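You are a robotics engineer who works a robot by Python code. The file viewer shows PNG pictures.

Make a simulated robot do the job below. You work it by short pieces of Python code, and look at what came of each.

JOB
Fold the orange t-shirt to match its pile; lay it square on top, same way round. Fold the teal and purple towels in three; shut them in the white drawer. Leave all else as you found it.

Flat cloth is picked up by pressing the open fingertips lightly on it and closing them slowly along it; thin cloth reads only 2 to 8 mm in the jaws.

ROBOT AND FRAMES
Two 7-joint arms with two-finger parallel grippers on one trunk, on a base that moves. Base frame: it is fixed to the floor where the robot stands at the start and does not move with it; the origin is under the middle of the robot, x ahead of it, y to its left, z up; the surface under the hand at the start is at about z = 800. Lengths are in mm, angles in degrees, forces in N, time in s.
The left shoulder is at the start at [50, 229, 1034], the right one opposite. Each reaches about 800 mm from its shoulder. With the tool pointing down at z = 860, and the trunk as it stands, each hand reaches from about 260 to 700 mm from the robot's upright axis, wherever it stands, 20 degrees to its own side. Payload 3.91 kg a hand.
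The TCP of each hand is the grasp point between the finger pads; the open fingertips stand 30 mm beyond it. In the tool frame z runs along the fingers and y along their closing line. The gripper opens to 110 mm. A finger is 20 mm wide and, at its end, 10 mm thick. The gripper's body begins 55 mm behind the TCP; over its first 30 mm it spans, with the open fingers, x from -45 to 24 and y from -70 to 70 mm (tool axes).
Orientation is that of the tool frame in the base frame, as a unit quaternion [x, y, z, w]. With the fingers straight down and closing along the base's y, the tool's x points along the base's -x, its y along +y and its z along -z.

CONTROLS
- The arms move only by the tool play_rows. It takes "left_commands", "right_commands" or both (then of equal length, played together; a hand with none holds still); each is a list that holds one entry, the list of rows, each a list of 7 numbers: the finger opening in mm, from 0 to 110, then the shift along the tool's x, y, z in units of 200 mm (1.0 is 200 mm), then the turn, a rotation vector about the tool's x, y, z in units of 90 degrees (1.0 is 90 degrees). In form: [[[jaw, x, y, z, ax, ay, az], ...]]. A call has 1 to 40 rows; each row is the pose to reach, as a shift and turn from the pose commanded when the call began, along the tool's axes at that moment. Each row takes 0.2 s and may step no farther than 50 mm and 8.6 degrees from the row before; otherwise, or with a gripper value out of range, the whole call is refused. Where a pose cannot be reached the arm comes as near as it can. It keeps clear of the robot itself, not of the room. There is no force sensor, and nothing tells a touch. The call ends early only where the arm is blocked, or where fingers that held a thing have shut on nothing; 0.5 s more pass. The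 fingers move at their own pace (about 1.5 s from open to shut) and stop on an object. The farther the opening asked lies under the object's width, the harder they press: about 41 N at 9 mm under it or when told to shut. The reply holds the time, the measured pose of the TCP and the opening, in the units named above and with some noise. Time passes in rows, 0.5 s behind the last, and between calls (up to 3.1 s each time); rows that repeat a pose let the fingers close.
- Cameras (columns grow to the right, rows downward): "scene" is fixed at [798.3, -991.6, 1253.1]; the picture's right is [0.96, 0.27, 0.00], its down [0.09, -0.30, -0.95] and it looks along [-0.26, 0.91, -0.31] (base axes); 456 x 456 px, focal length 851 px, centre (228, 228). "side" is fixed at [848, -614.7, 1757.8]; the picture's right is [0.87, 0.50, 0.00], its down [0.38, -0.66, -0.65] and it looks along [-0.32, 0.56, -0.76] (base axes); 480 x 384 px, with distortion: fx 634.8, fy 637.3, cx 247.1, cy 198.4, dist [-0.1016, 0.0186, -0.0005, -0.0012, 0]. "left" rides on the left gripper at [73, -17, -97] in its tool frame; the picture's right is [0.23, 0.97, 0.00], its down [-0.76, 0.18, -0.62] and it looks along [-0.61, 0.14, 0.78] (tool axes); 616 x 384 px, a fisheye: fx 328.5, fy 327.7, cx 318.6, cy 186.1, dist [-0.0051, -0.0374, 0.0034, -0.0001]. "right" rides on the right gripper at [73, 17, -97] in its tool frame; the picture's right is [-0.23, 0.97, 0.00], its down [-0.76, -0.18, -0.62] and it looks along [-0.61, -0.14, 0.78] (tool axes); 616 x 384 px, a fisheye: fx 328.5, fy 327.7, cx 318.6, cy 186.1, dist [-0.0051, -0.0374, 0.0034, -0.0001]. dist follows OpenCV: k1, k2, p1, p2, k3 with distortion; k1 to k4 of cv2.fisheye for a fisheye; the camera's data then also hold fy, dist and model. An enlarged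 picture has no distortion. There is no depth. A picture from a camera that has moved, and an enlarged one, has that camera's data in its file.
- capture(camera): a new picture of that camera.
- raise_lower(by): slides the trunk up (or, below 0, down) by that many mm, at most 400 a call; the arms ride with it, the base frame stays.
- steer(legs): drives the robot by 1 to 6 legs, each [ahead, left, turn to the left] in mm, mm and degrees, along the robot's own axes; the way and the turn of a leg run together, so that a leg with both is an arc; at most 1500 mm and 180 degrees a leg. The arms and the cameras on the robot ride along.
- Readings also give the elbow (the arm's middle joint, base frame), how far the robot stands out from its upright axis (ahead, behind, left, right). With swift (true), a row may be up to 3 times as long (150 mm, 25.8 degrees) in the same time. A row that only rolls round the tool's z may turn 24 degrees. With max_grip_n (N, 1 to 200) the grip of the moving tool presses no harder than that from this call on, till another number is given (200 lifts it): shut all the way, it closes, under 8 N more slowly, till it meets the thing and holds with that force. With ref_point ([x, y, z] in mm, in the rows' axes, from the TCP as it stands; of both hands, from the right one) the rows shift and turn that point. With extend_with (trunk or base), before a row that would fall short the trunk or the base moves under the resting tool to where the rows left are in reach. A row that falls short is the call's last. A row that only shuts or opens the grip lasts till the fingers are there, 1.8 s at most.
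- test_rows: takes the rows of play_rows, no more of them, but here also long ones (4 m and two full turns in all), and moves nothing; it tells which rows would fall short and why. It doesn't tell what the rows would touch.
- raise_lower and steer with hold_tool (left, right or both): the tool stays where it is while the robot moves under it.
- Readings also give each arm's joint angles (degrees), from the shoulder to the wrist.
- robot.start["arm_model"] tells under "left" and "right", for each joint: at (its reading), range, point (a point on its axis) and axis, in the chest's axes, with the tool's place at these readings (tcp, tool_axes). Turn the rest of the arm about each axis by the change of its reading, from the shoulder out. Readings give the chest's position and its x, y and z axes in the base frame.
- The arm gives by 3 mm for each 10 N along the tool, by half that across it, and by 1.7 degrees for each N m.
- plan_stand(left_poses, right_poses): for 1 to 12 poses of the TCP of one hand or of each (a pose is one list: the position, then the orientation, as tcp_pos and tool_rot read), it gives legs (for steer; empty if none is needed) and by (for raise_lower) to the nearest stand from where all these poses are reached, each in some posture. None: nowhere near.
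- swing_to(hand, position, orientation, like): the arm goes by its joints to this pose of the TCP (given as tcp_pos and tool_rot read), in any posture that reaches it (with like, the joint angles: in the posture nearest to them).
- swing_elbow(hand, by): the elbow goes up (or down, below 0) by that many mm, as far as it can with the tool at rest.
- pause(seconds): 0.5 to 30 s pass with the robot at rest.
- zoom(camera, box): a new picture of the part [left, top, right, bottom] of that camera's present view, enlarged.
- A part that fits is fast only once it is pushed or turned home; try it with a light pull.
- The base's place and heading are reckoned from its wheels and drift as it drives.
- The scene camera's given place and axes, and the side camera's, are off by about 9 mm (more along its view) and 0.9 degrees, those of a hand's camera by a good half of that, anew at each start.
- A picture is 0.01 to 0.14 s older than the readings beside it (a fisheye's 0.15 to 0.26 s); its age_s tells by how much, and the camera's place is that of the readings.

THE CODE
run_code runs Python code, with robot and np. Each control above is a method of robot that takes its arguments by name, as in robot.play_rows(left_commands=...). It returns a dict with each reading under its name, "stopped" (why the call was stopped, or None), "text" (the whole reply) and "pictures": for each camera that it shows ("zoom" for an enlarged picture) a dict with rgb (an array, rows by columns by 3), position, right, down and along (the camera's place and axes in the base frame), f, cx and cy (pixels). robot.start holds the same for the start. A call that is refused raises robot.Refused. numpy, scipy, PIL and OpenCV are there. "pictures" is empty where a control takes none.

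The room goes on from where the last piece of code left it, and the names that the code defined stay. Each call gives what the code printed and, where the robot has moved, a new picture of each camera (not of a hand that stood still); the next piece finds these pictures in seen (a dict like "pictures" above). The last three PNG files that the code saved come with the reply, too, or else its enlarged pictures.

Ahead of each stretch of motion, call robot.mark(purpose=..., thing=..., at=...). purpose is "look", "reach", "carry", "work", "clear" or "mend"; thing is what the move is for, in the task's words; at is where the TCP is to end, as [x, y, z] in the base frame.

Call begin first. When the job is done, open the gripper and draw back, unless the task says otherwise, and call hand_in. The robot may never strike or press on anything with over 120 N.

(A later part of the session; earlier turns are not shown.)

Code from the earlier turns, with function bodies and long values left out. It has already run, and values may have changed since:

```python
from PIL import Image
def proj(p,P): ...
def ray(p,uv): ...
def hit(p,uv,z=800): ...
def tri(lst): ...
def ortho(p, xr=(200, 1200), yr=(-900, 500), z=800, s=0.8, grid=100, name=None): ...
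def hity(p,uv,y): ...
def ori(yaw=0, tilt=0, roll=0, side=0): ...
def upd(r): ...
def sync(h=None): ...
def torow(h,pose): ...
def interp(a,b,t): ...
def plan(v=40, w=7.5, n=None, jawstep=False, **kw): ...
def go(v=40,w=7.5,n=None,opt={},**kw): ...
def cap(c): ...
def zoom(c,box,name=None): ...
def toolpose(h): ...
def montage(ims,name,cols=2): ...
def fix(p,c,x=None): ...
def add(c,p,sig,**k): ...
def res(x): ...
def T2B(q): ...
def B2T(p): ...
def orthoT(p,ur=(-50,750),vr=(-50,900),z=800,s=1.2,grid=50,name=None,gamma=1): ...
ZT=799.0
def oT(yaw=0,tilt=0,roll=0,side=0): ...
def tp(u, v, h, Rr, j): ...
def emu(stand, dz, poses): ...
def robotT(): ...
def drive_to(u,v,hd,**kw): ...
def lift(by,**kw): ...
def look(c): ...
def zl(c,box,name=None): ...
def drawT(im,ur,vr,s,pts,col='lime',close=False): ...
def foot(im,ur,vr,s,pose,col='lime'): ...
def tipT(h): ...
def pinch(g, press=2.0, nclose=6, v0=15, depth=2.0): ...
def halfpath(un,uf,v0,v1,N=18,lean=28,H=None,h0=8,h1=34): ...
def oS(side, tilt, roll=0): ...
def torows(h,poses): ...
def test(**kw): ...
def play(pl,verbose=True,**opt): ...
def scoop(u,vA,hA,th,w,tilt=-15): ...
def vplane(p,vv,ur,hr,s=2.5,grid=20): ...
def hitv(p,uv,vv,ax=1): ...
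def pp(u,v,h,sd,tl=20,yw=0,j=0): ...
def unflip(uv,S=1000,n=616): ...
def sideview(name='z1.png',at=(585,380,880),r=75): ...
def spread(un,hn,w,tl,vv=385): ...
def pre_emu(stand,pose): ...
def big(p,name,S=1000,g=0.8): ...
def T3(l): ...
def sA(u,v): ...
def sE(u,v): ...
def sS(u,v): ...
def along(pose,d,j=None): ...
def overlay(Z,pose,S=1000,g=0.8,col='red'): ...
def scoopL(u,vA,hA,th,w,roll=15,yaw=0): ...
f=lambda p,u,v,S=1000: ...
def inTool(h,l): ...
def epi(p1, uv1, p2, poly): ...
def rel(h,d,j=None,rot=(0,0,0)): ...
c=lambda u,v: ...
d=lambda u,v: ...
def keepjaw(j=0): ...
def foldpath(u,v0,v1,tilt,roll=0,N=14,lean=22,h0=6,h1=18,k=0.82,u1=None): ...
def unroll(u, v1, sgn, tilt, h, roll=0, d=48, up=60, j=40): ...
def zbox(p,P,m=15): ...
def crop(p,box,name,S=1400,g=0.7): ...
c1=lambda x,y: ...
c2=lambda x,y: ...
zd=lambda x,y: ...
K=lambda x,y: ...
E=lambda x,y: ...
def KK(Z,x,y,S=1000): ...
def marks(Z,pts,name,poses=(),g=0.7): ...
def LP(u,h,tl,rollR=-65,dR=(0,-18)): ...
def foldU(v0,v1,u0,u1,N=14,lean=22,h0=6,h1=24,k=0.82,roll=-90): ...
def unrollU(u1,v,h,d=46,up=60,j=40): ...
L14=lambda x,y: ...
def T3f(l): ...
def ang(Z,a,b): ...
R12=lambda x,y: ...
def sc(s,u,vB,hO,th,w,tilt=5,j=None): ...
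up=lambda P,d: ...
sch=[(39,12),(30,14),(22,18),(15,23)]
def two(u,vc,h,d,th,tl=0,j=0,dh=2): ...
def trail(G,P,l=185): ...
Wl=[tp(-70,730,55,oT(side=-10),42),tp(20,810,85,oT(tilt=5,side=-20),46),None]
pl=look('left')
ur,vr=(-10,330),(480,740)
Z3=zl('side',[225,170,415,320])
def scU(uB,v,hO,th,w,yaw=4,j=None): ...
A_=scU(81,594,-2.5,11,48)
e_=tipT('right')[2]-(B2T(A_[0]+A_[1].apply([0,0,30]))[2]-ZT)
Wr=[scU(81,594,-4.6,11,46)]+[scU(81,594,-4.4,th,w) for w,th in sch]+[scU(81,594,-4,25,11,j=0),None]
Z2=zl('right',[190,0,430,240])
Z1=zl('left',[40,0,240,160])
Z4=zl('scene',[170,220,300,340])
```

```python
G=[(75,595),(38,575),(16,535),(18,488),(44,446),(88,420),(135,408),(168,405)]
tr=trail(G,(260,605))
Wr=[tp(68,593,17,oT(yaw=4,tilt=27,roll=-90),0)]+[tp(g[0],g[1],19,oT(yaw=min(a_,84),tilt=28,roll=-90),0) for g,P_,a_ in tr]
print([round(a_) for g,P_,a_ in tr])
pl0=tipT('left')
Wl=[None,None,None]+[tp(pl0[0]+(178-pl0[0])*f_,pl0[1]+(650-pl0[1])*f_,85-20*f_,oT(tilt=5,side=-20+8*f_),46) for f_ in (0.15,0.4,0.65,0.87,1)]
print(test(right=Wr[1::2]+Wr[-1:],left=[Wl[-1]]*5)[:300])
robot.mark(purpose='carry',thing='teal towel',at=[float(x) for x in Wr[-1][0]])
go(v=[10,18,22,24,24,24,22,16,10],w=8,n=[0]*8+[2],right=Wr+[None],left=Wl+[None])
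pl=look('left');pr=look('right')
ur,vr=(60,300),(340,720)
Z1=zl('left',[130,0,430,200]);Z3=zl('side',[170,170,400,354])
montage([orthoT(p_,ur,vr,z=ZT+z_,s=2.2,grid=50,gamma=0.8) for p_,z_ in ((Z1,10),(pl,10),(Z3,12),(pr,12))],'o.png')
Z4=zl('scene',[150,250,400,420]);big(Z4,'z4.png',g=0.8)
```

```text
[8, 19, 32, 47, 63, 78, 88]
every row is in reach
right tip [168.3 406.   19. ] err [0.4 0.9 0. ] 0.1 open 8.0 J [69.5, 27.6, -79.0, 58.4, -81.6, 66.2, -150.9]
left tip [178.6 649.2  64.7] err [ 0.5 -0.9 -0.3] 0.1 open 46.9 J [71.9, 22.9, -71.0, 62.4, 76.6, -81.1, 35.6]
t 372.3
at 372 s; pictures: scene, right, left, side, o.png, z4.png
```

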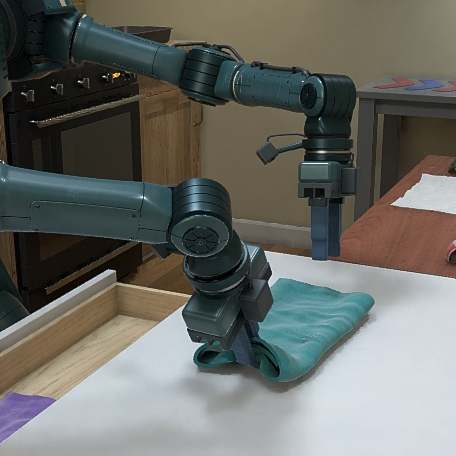

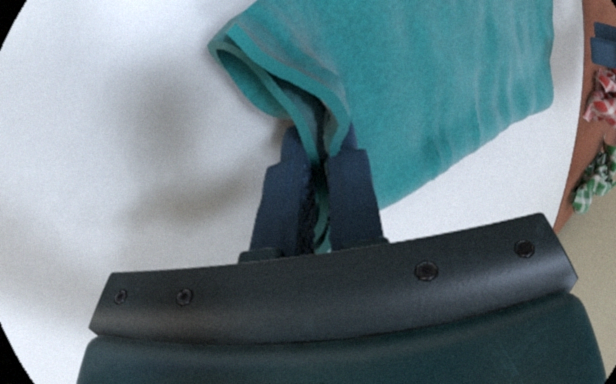

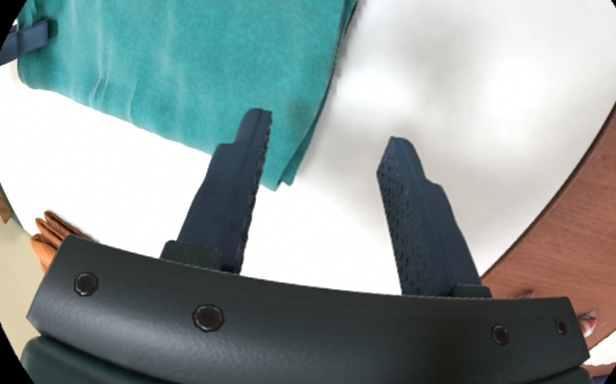

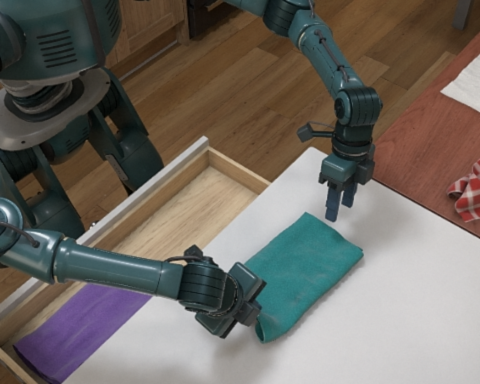

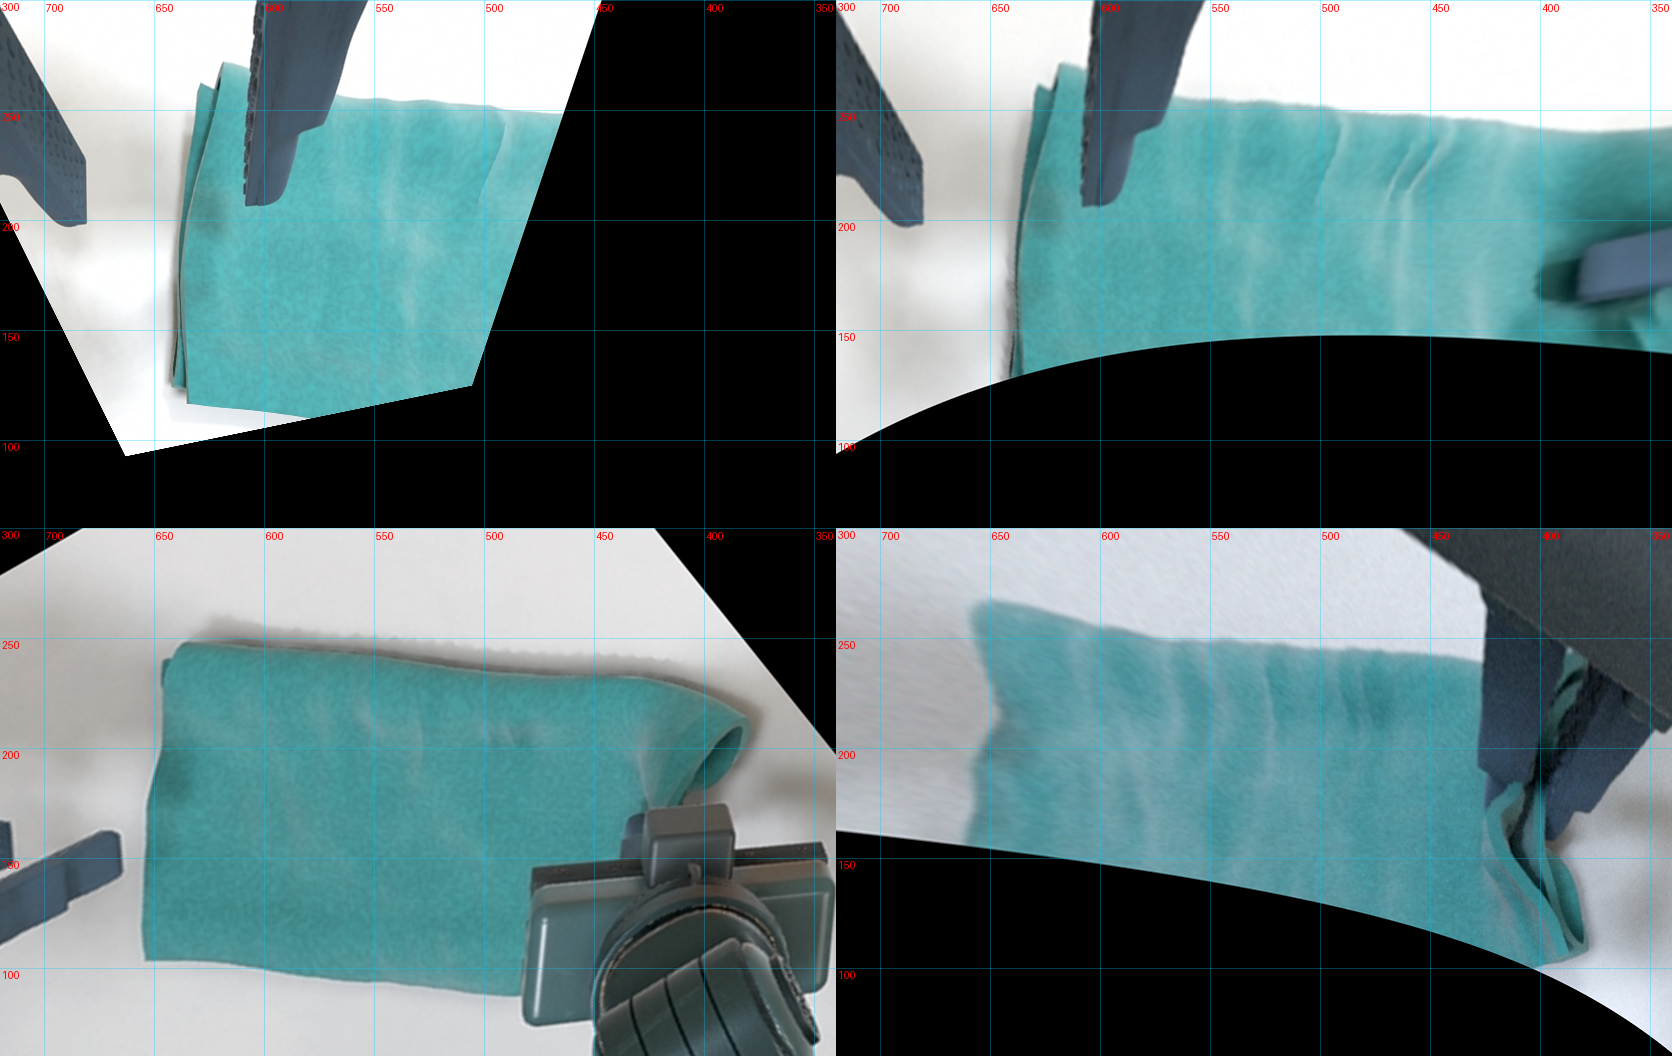

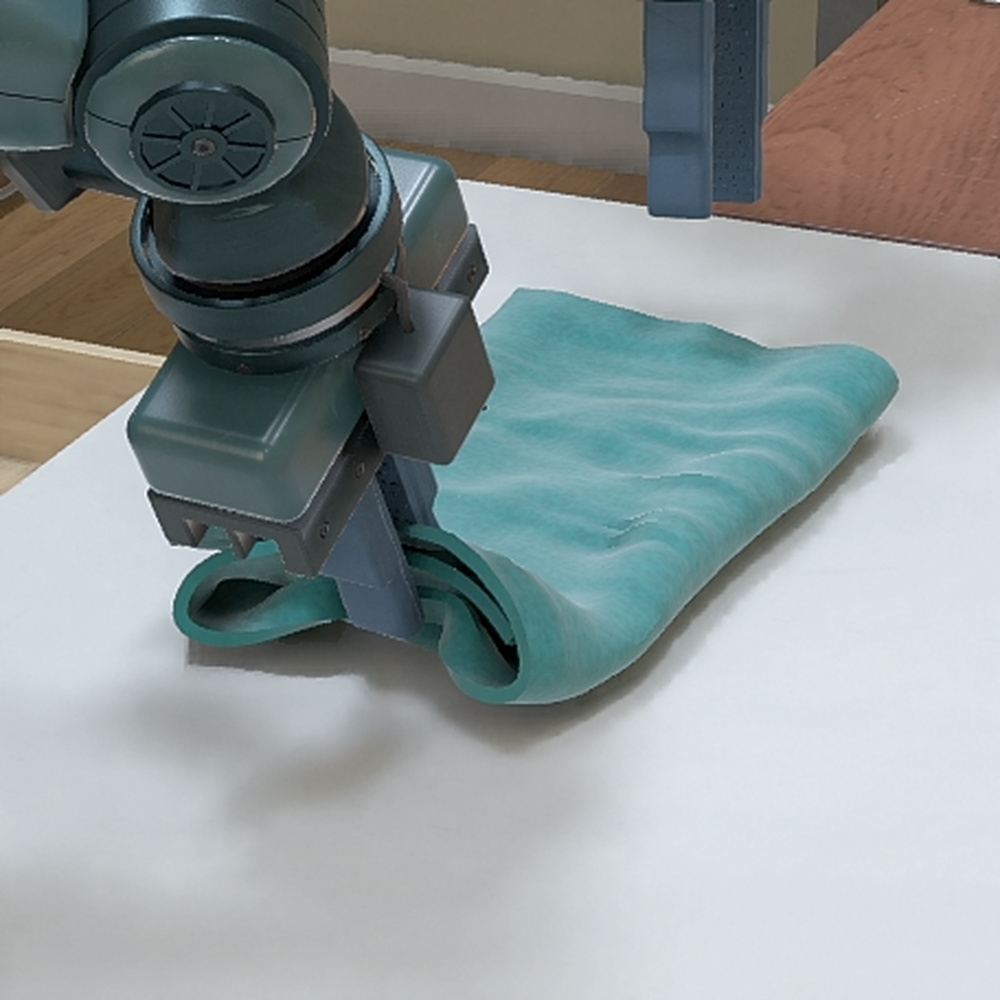

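```python
vBl=598
robot.mark(purpose='reach',thing='teal towel',at=[float(x) for x in sc(-1,184,vBl,0,12,47)[0]])
B_=sc(-1,184,vBl,-0.5,12,47,tilt=4)
go(v=[18,5],left=[up(B_,16),B_])
e_=tipT('left')[2]-(B2T(B_[0]+B_[1].apply([0,0,30]))[2]-ZT);print('press',e_)
hO=-0.5+e_-2.8
Wl=[sc(-1,184,vBl,hO,th,w,tilt=4) for w,th in sch]+[sc(-1,184,vBl,hO+0.5,25,11,tilt=4,j=0),None]
if e_>0.8:
    go(v=10,w=4,n=[1,1,1,1,1,2],left=Wl,opt=dict(max_grip_n=25))
Z1=zl('left',[200,0,440,240]);big(Z1,'z1.png',g=0.7)
```

```text
left tip [185.  620.3  10.3] err [ 0.9 -0.8  3.9] 0.2 open 46.9 J [69.3, 15.2, -73.9, 51.1, 76.1, -75.3, 32.3]
t 374.0
press 3.8308851663612593
left tip [185.1 604.4  10.2] err [1.3 1.1 3.3] 0.3 open 11.2 J [65.2, 17.2, -67.1, 50.6, 83.0, -71.1, 25.0]
t 375.8
at 376 s; pictures: scene, left, side, z1.png
```

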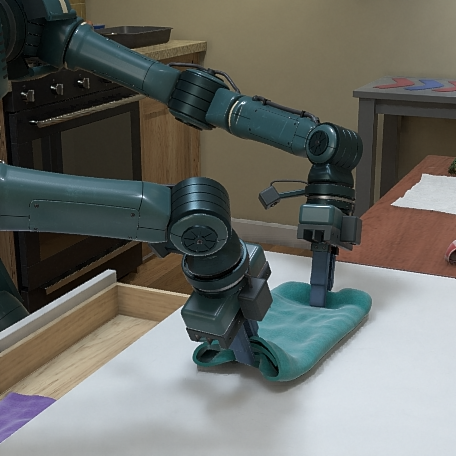

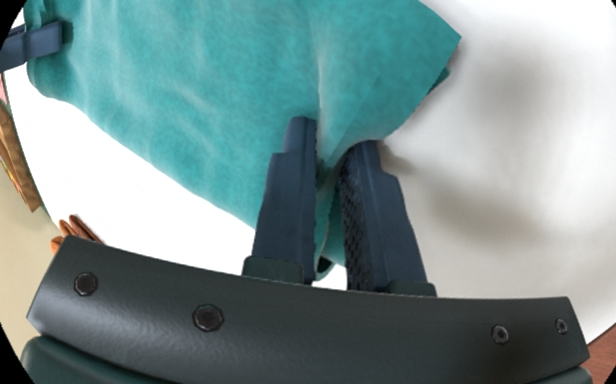

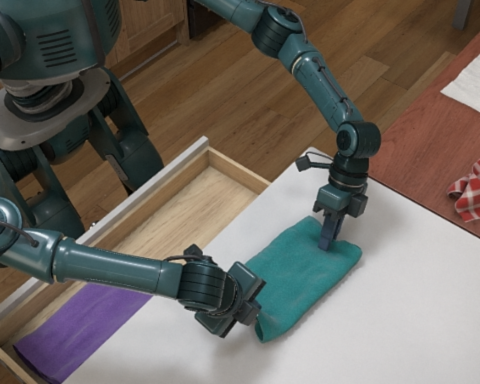

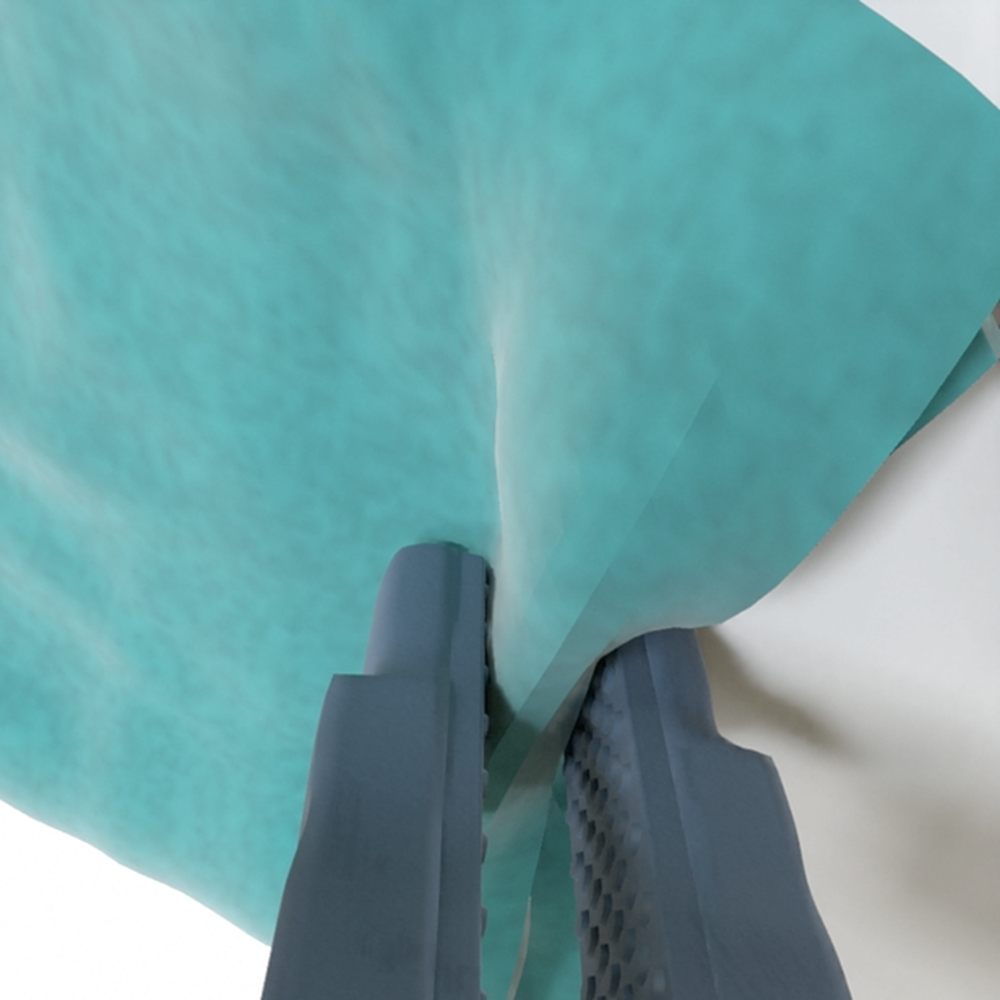

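```python
robot.mark(purpose='carry',thing='teal towel',at=[float(x) for x in tp(-103,450,-100,oT(side=8),0)[0]])
Wr=[tp(166,408,32,oT(tilt=3,side=27),0),tp(140,420,64,oT(tilt=2,side=27),0),None]
Wl=[tp(178,608,30,oT(tilt=4,side=-26),0),tp(142,625,66,oT(tilt=2,side=-27),0),None]
go(v=[10,16,10],n=[0,0,2],right=Wr,left=Wl)
Z1=zl('left',[100,0,480,280]);Z2=zl('right',[160,0,540,280])
montage([Image.fromarray((255*(z_['rgb']/255.)**0.7).astype(np.uint8)).resize((800,800)) for z_ in (Z1,Z2)],'m.png')
Z4=zl('scene',[130,210,370,400]);big(Z4,'z4.png',g=0.8)
pd=look('side');Zw=zl('side',[150,115,290,227]);print('wall',B2T(hit(Zw,KK(Zw,418,249),ZT-60.3)).round());big(Zw,'zw.png',S=600)
```

```text
right tip [139.8 420.8  64.2] err [-0.1  0.9  0.2] 0.3 open 8.0 J [72.8, 32.1, -79.3, 71.8, -83.2, 69.0, -146.6]
left tip [142.9 624.6  65.6] err [ 0.8 -0.5 -0.4] 0.2 open 10.1 J [65.4, 29.1, -65.7, 71.4, 86.8, -75.8, 34.8]
t 377.8
wall [-204.  716.  739.]
at 378 s; pictures: scene, right, left, side, m.png, z4.png, zw.png
```

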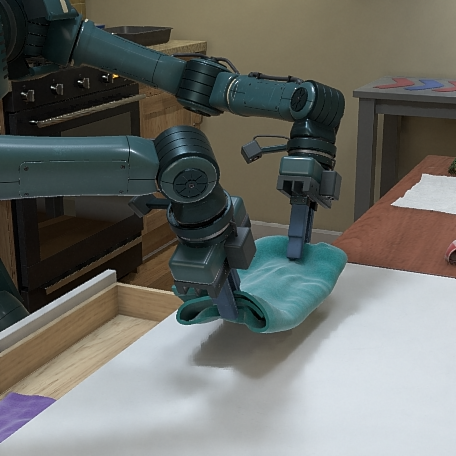

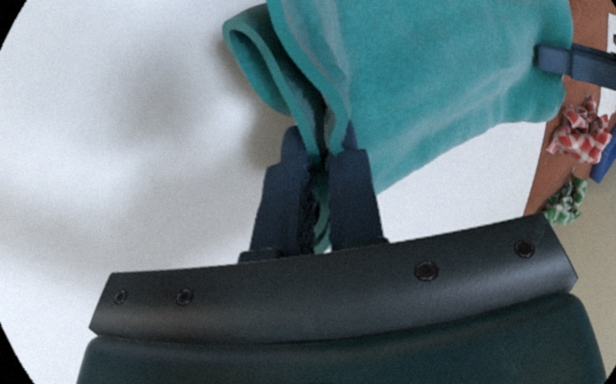

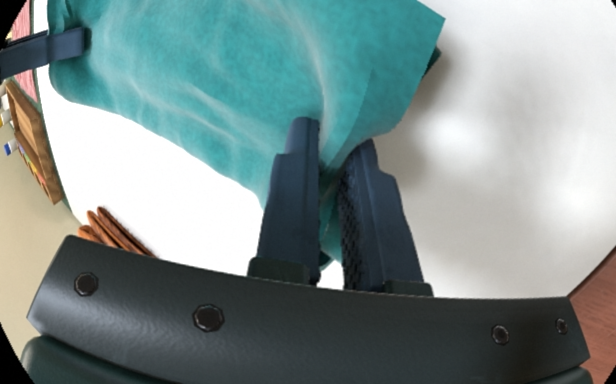

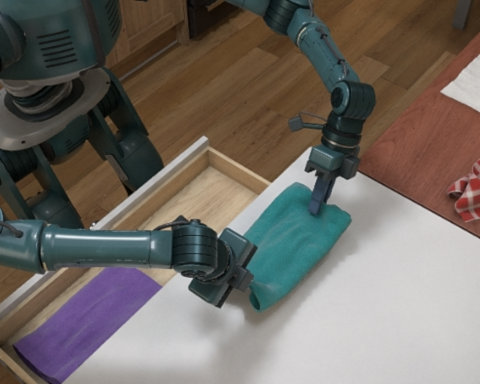

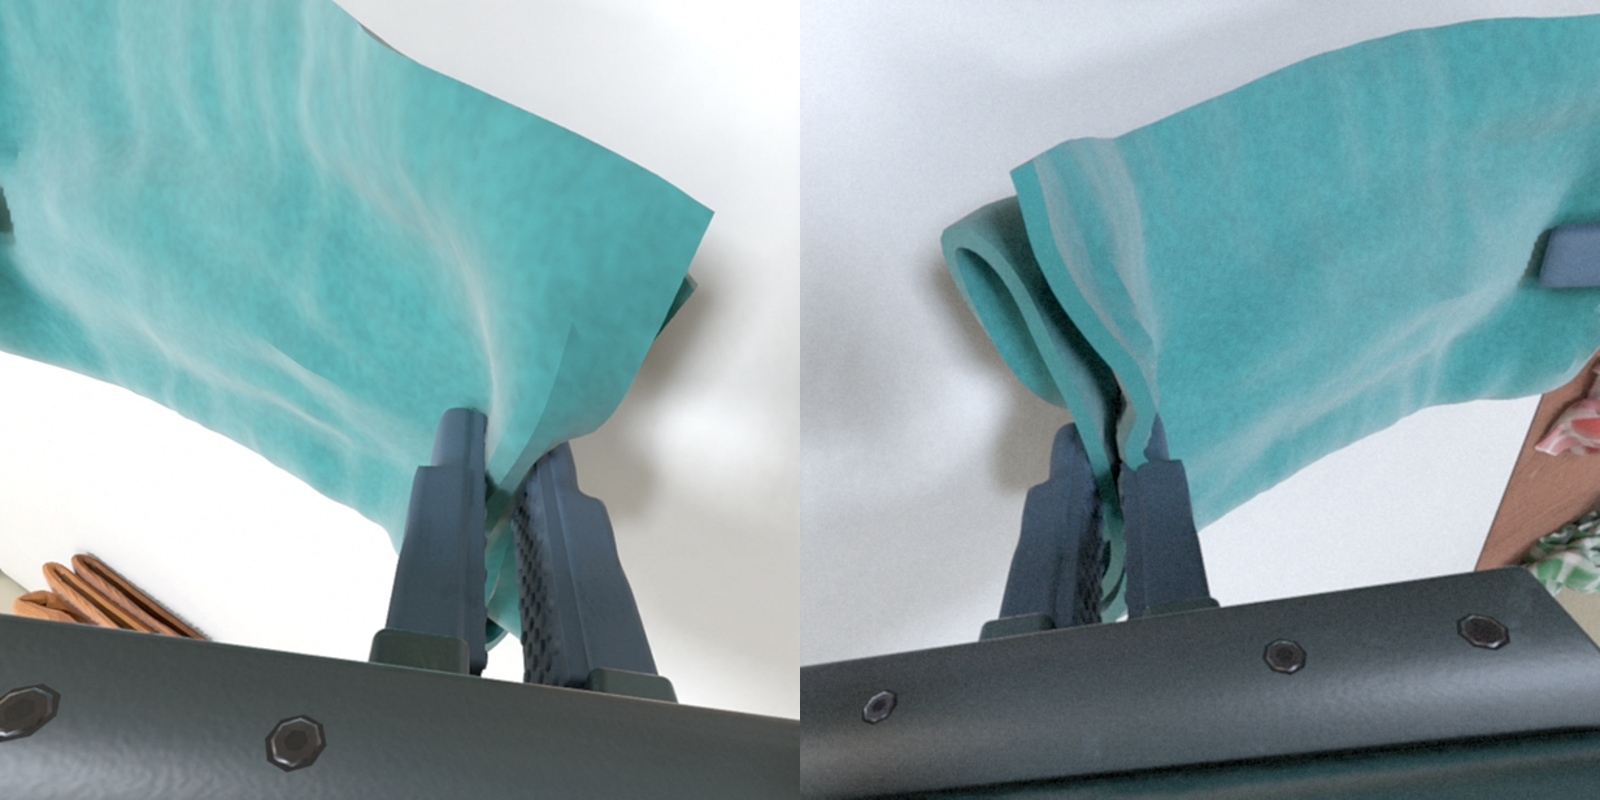

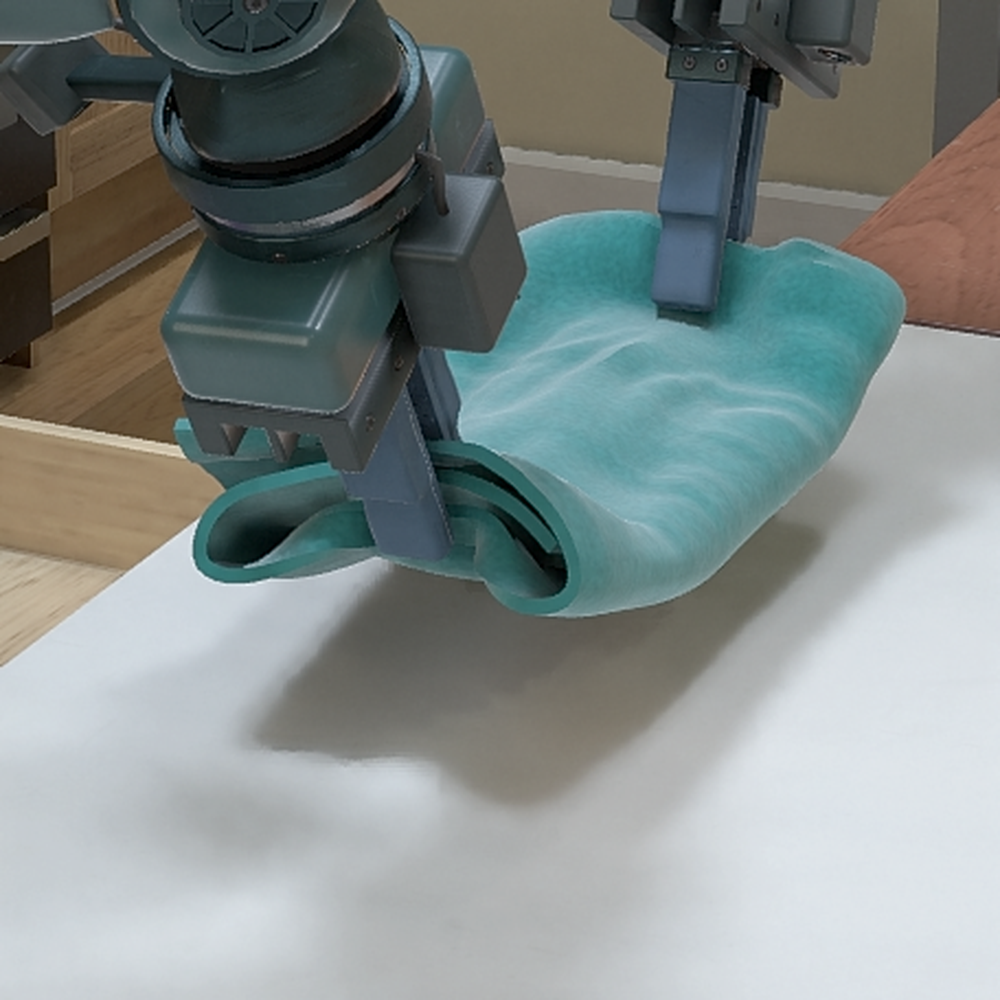

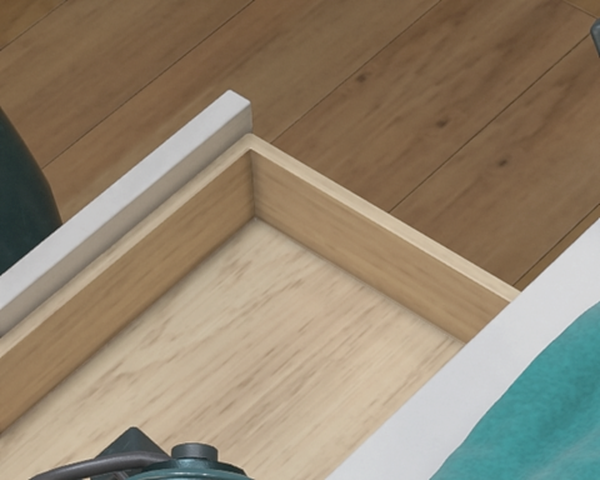

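```python
path=[two(40,536,72,206,26),two(-62,546,66,207,22),two(-98,548,25,207,18),two(-101,548,-45,207,14),two(-101,548,-86,207,12)]
Wr=[q[0] for q in path];Wl=[q[1] for q in path]
print(test(right=Wr,left=Wl)[:300])
go(v=[28,28,20,22,14,10],n=[0]*5+[2],right=Wr+[None],left=Wl+[None])
pl=look('left');pr=look('right');Z3=zl('side',[90,130,300,298]);big(Z3,'z3.png',g=0.8)
ur,vr=(-240,20),(350,750)
montage([orthoT(p_,ur,vr,z=ZT+z_,s=2,grid=50,gamma=0.7) for p_,z_ in ((pl,-112),(pr,-105),(Z3,-100))],'o.png')
```

```text
every row is in reach
right tip [-101.2  445.9  -85.9] err [-0.1  1.2  0.1] 0.6 open 8.0 J [58.5, 38.8, -100.0, 112.8, -123.2, 61.8, -100.2]
left tip [-100.4  650.9  -84.8] err [ 0.5 -0.5 -0.8] 0.4 open 9.8 J [42.8, 46.6, -81.4, 115.4, 54.0, -68.8, 69.0]
t 381.9
at 382 s; pictures: scene, right, left, side, z3.png, o.png
```

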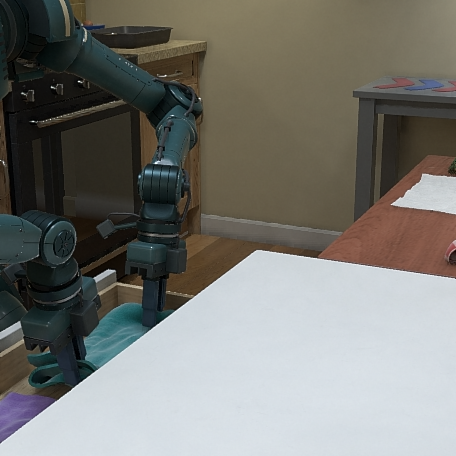

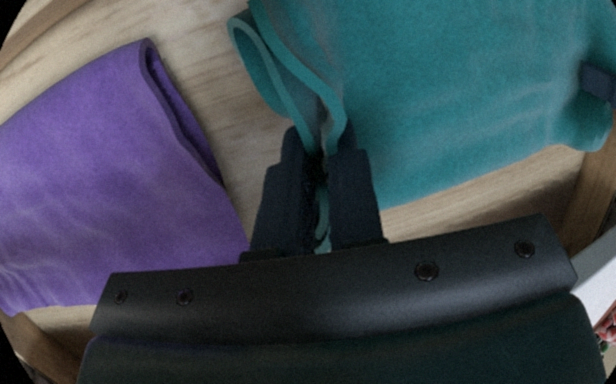

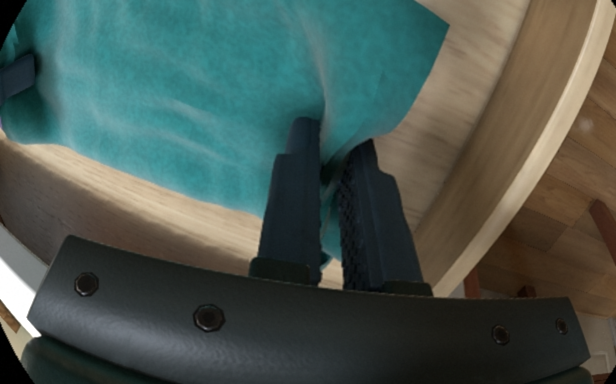

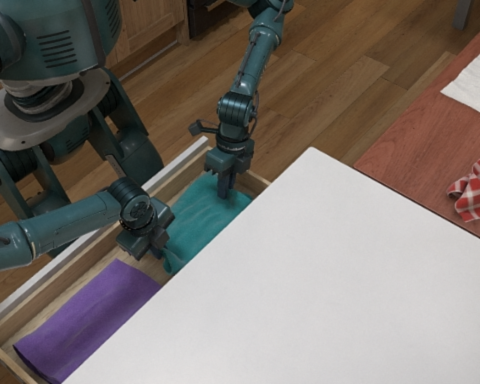

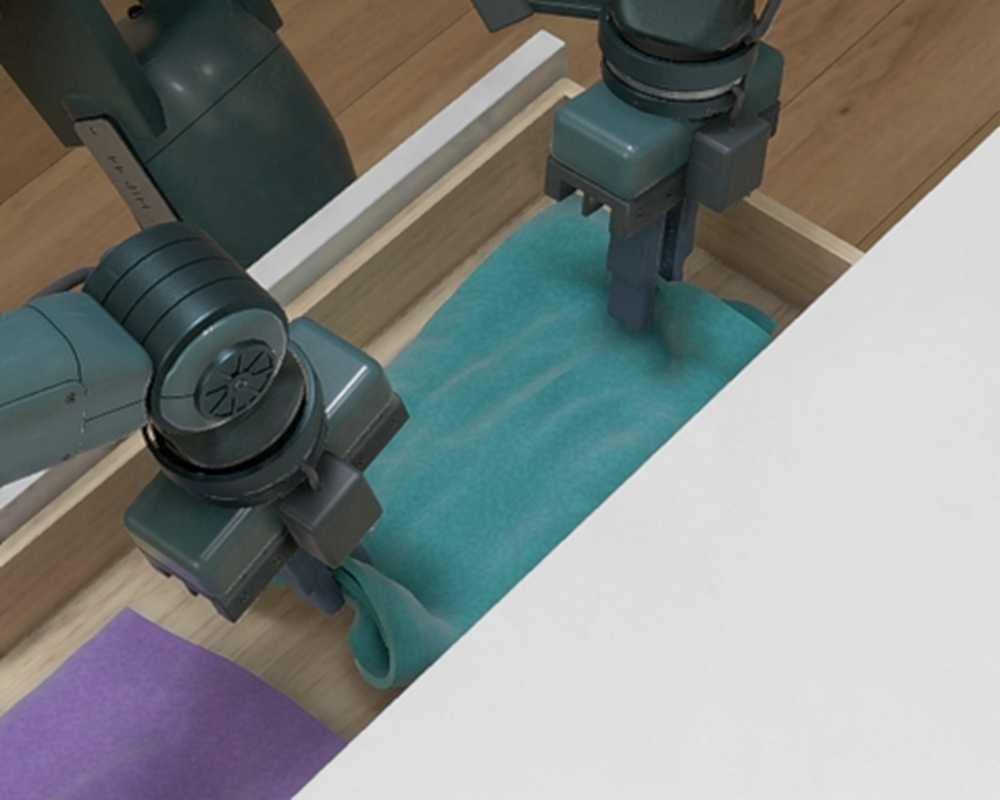

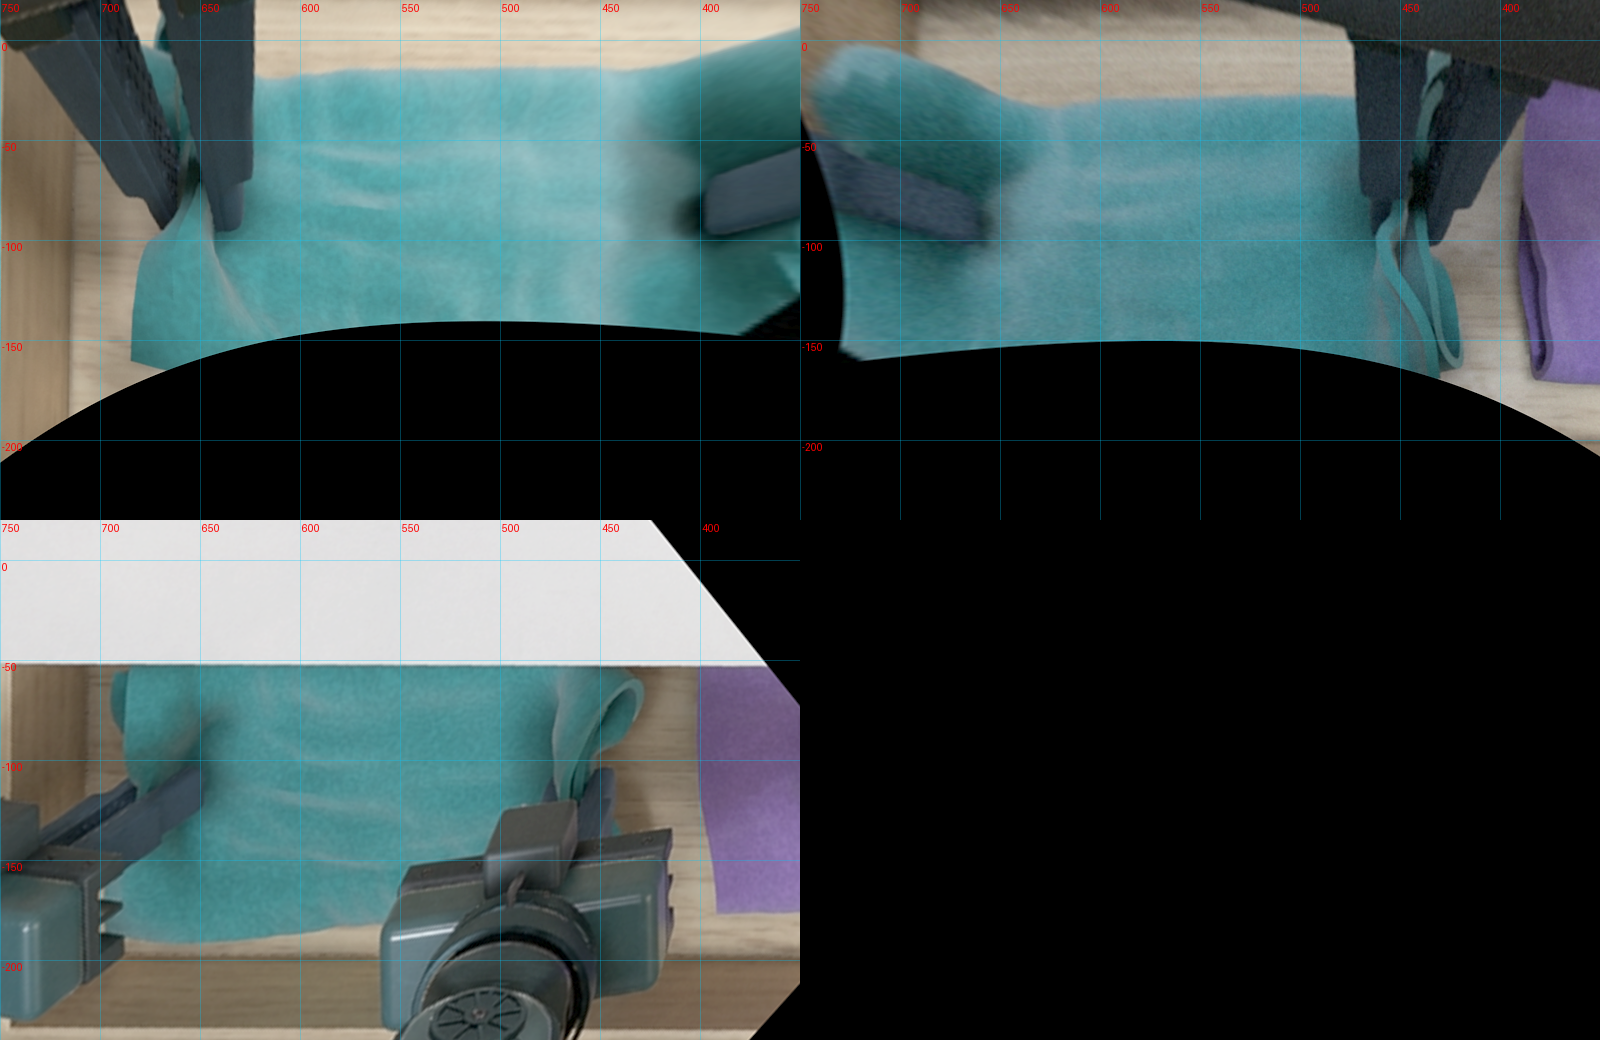

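```python
q0=two(-100,549,-96,206,8);q1=two(-100,549,-95,220,4,j=32);q2=two(-100,549,-86,234,2,j=32);q3=two(-100,549,-15,234,2,j=34)
go(v=8,right=[q0[0]],left=[q0[1]])
robot.mark(purpose='clear',thing='teal towel',at=[float(x) for x in q3[0][0]])
go(v=[8,7,22,10],n=[3,0,0,2],right=[q1[0],q2[0],q3[0],None],left=[q1[1],q2[1],q3[1],None],opt=dict(max_grip_n=200))
Z3=zl('side',[90,130,300,298]);big(Z3,'z3.png',g=0.8)
Z1=zl('left',[60,0,460,200]);Z2=zl('right',[180,0,580,200])
montage([Image.fromarray((255*(z_['rgb']/255.)**0.7).astype(np.uint8)).resize((800,800)) for z_ in (Z1,Z2)],'m.png')
Z4=zl('scene',[0,280,200,456]);big(Z4,'z4.png',g=0.7)
```

```text
right tip [-99.9 446.9 -95.5] err [0.2 0.6 0.5] 0.8 open 8.0 J [58.6, 35.5, -101.0, 110.6, -124.4, 65.2, -98.3]
left tip [-99.2 651.2 -93.8] err [ 0.8 -0.6  0.2] 0.6 open 9.8 J [43.3, 43.8, -82.6, 113.5, 52.1, -72.3, 70.6]
t 382.8
right tip [-100.5  432.3  -14.6] err [-0.5  0.3  0.4] 0.1 open 31.8 J [67.5, 36.5, -97.2, 120.4, -116.3, 79.9, -93.2]
left tip [-99.5 666.2 -13.2] err [ 0.4  0.1 -0.2] 0.2 open 31.8 J [50.6, 44.8, -78.4, 123.6, 58.3, -89.0, 76.1]
t 385.0
at 385 s; pictures: scene, right, left, side, z3.png, m.png, z4.png
```

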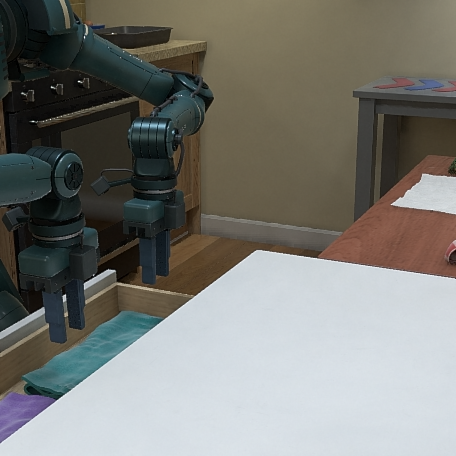

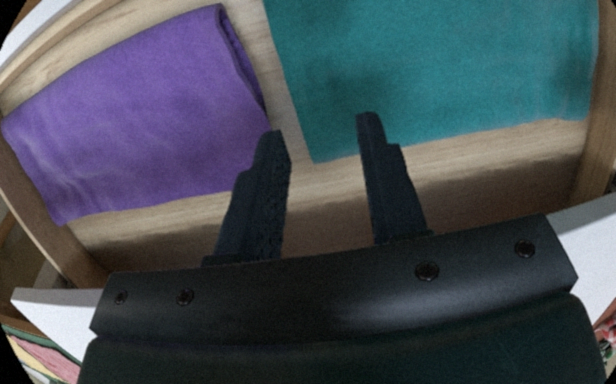

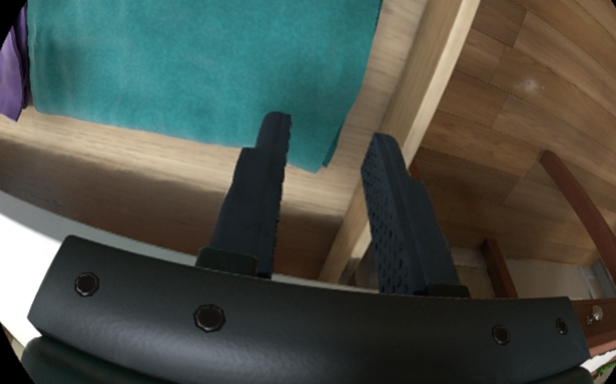

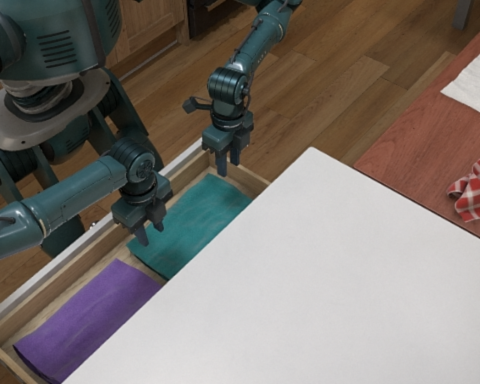

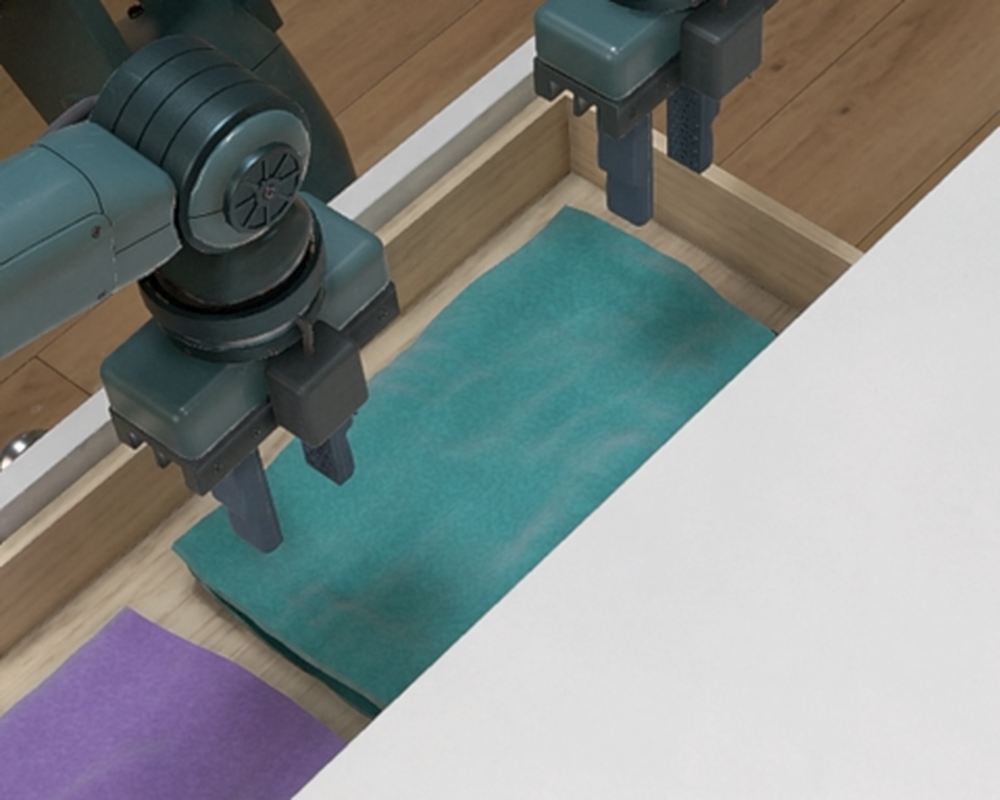

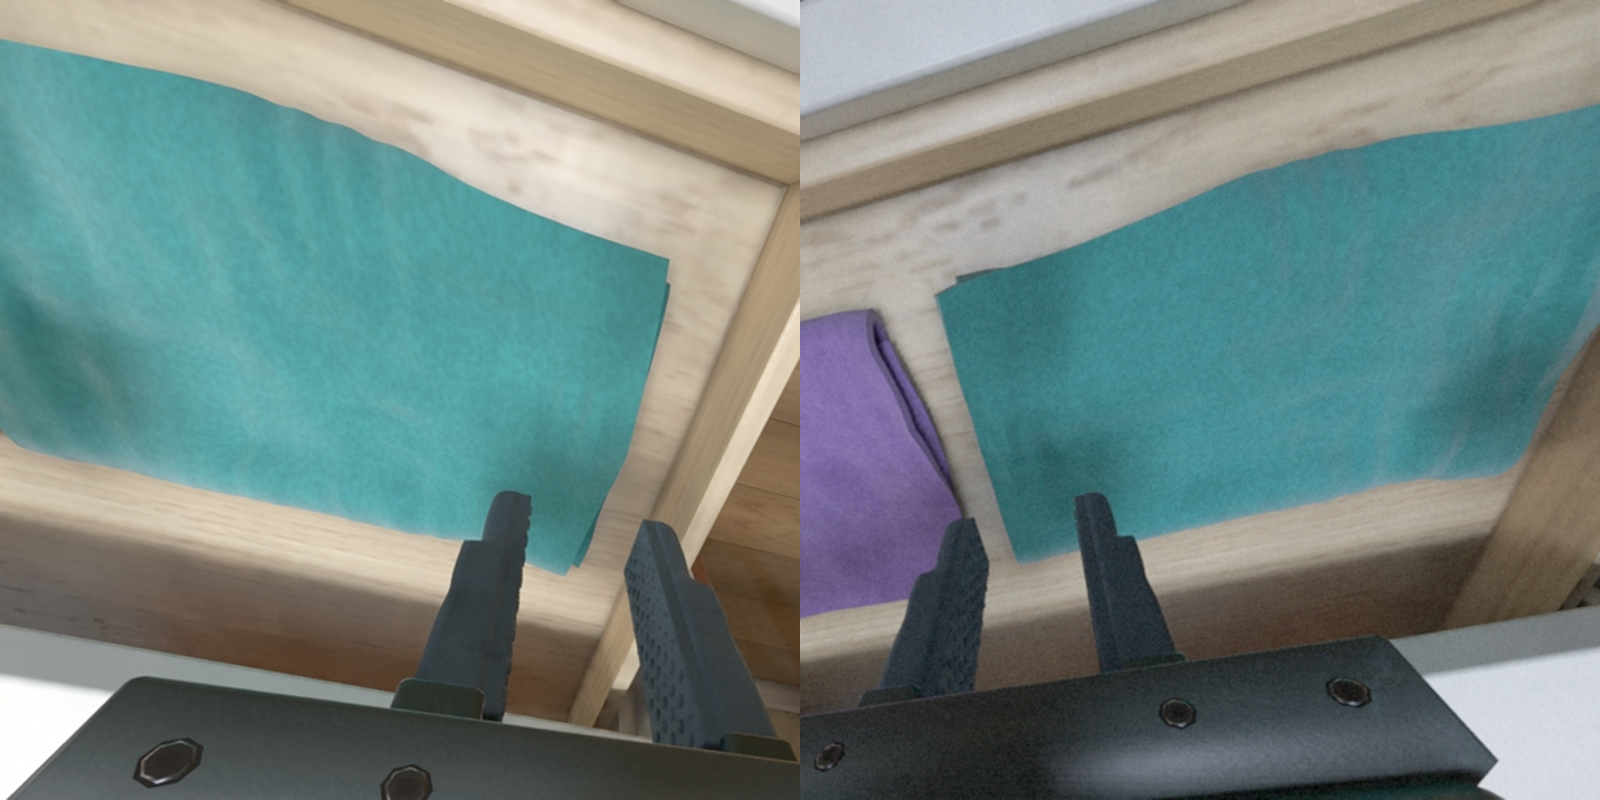

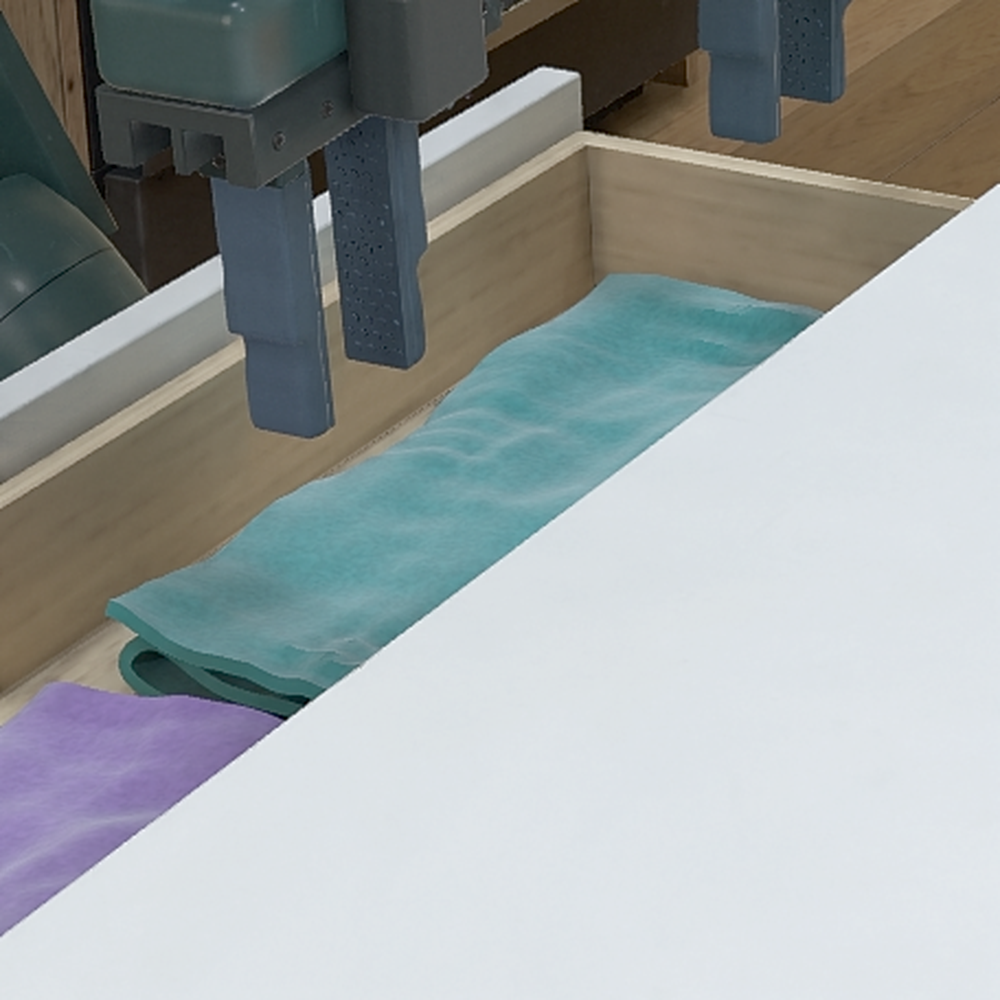

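```python
Za=zl('side',[115,230,185,290]);big(Za,'a.png',g=0.6)
Zb=zl('left',[280,0,440,180]);big(Zb,'b.png',g=0.6)
pl=look('left');pr=look('right')
Zc=zl('left',[0,0,80,140]);big(Zc,'c.png',g=0.6)
print('teal corner',T3f([(Z4,KK(Z4,108,600)),(Z3,KK(Z3,172,548))]))
ur,vr=(-220,10),(80,730)
```

```text
teal corner (array([-169.5,  416.7,  -78.7]), [0.3, 0.3])
at 385 s; pictures: a.png, b.png, c.png
```

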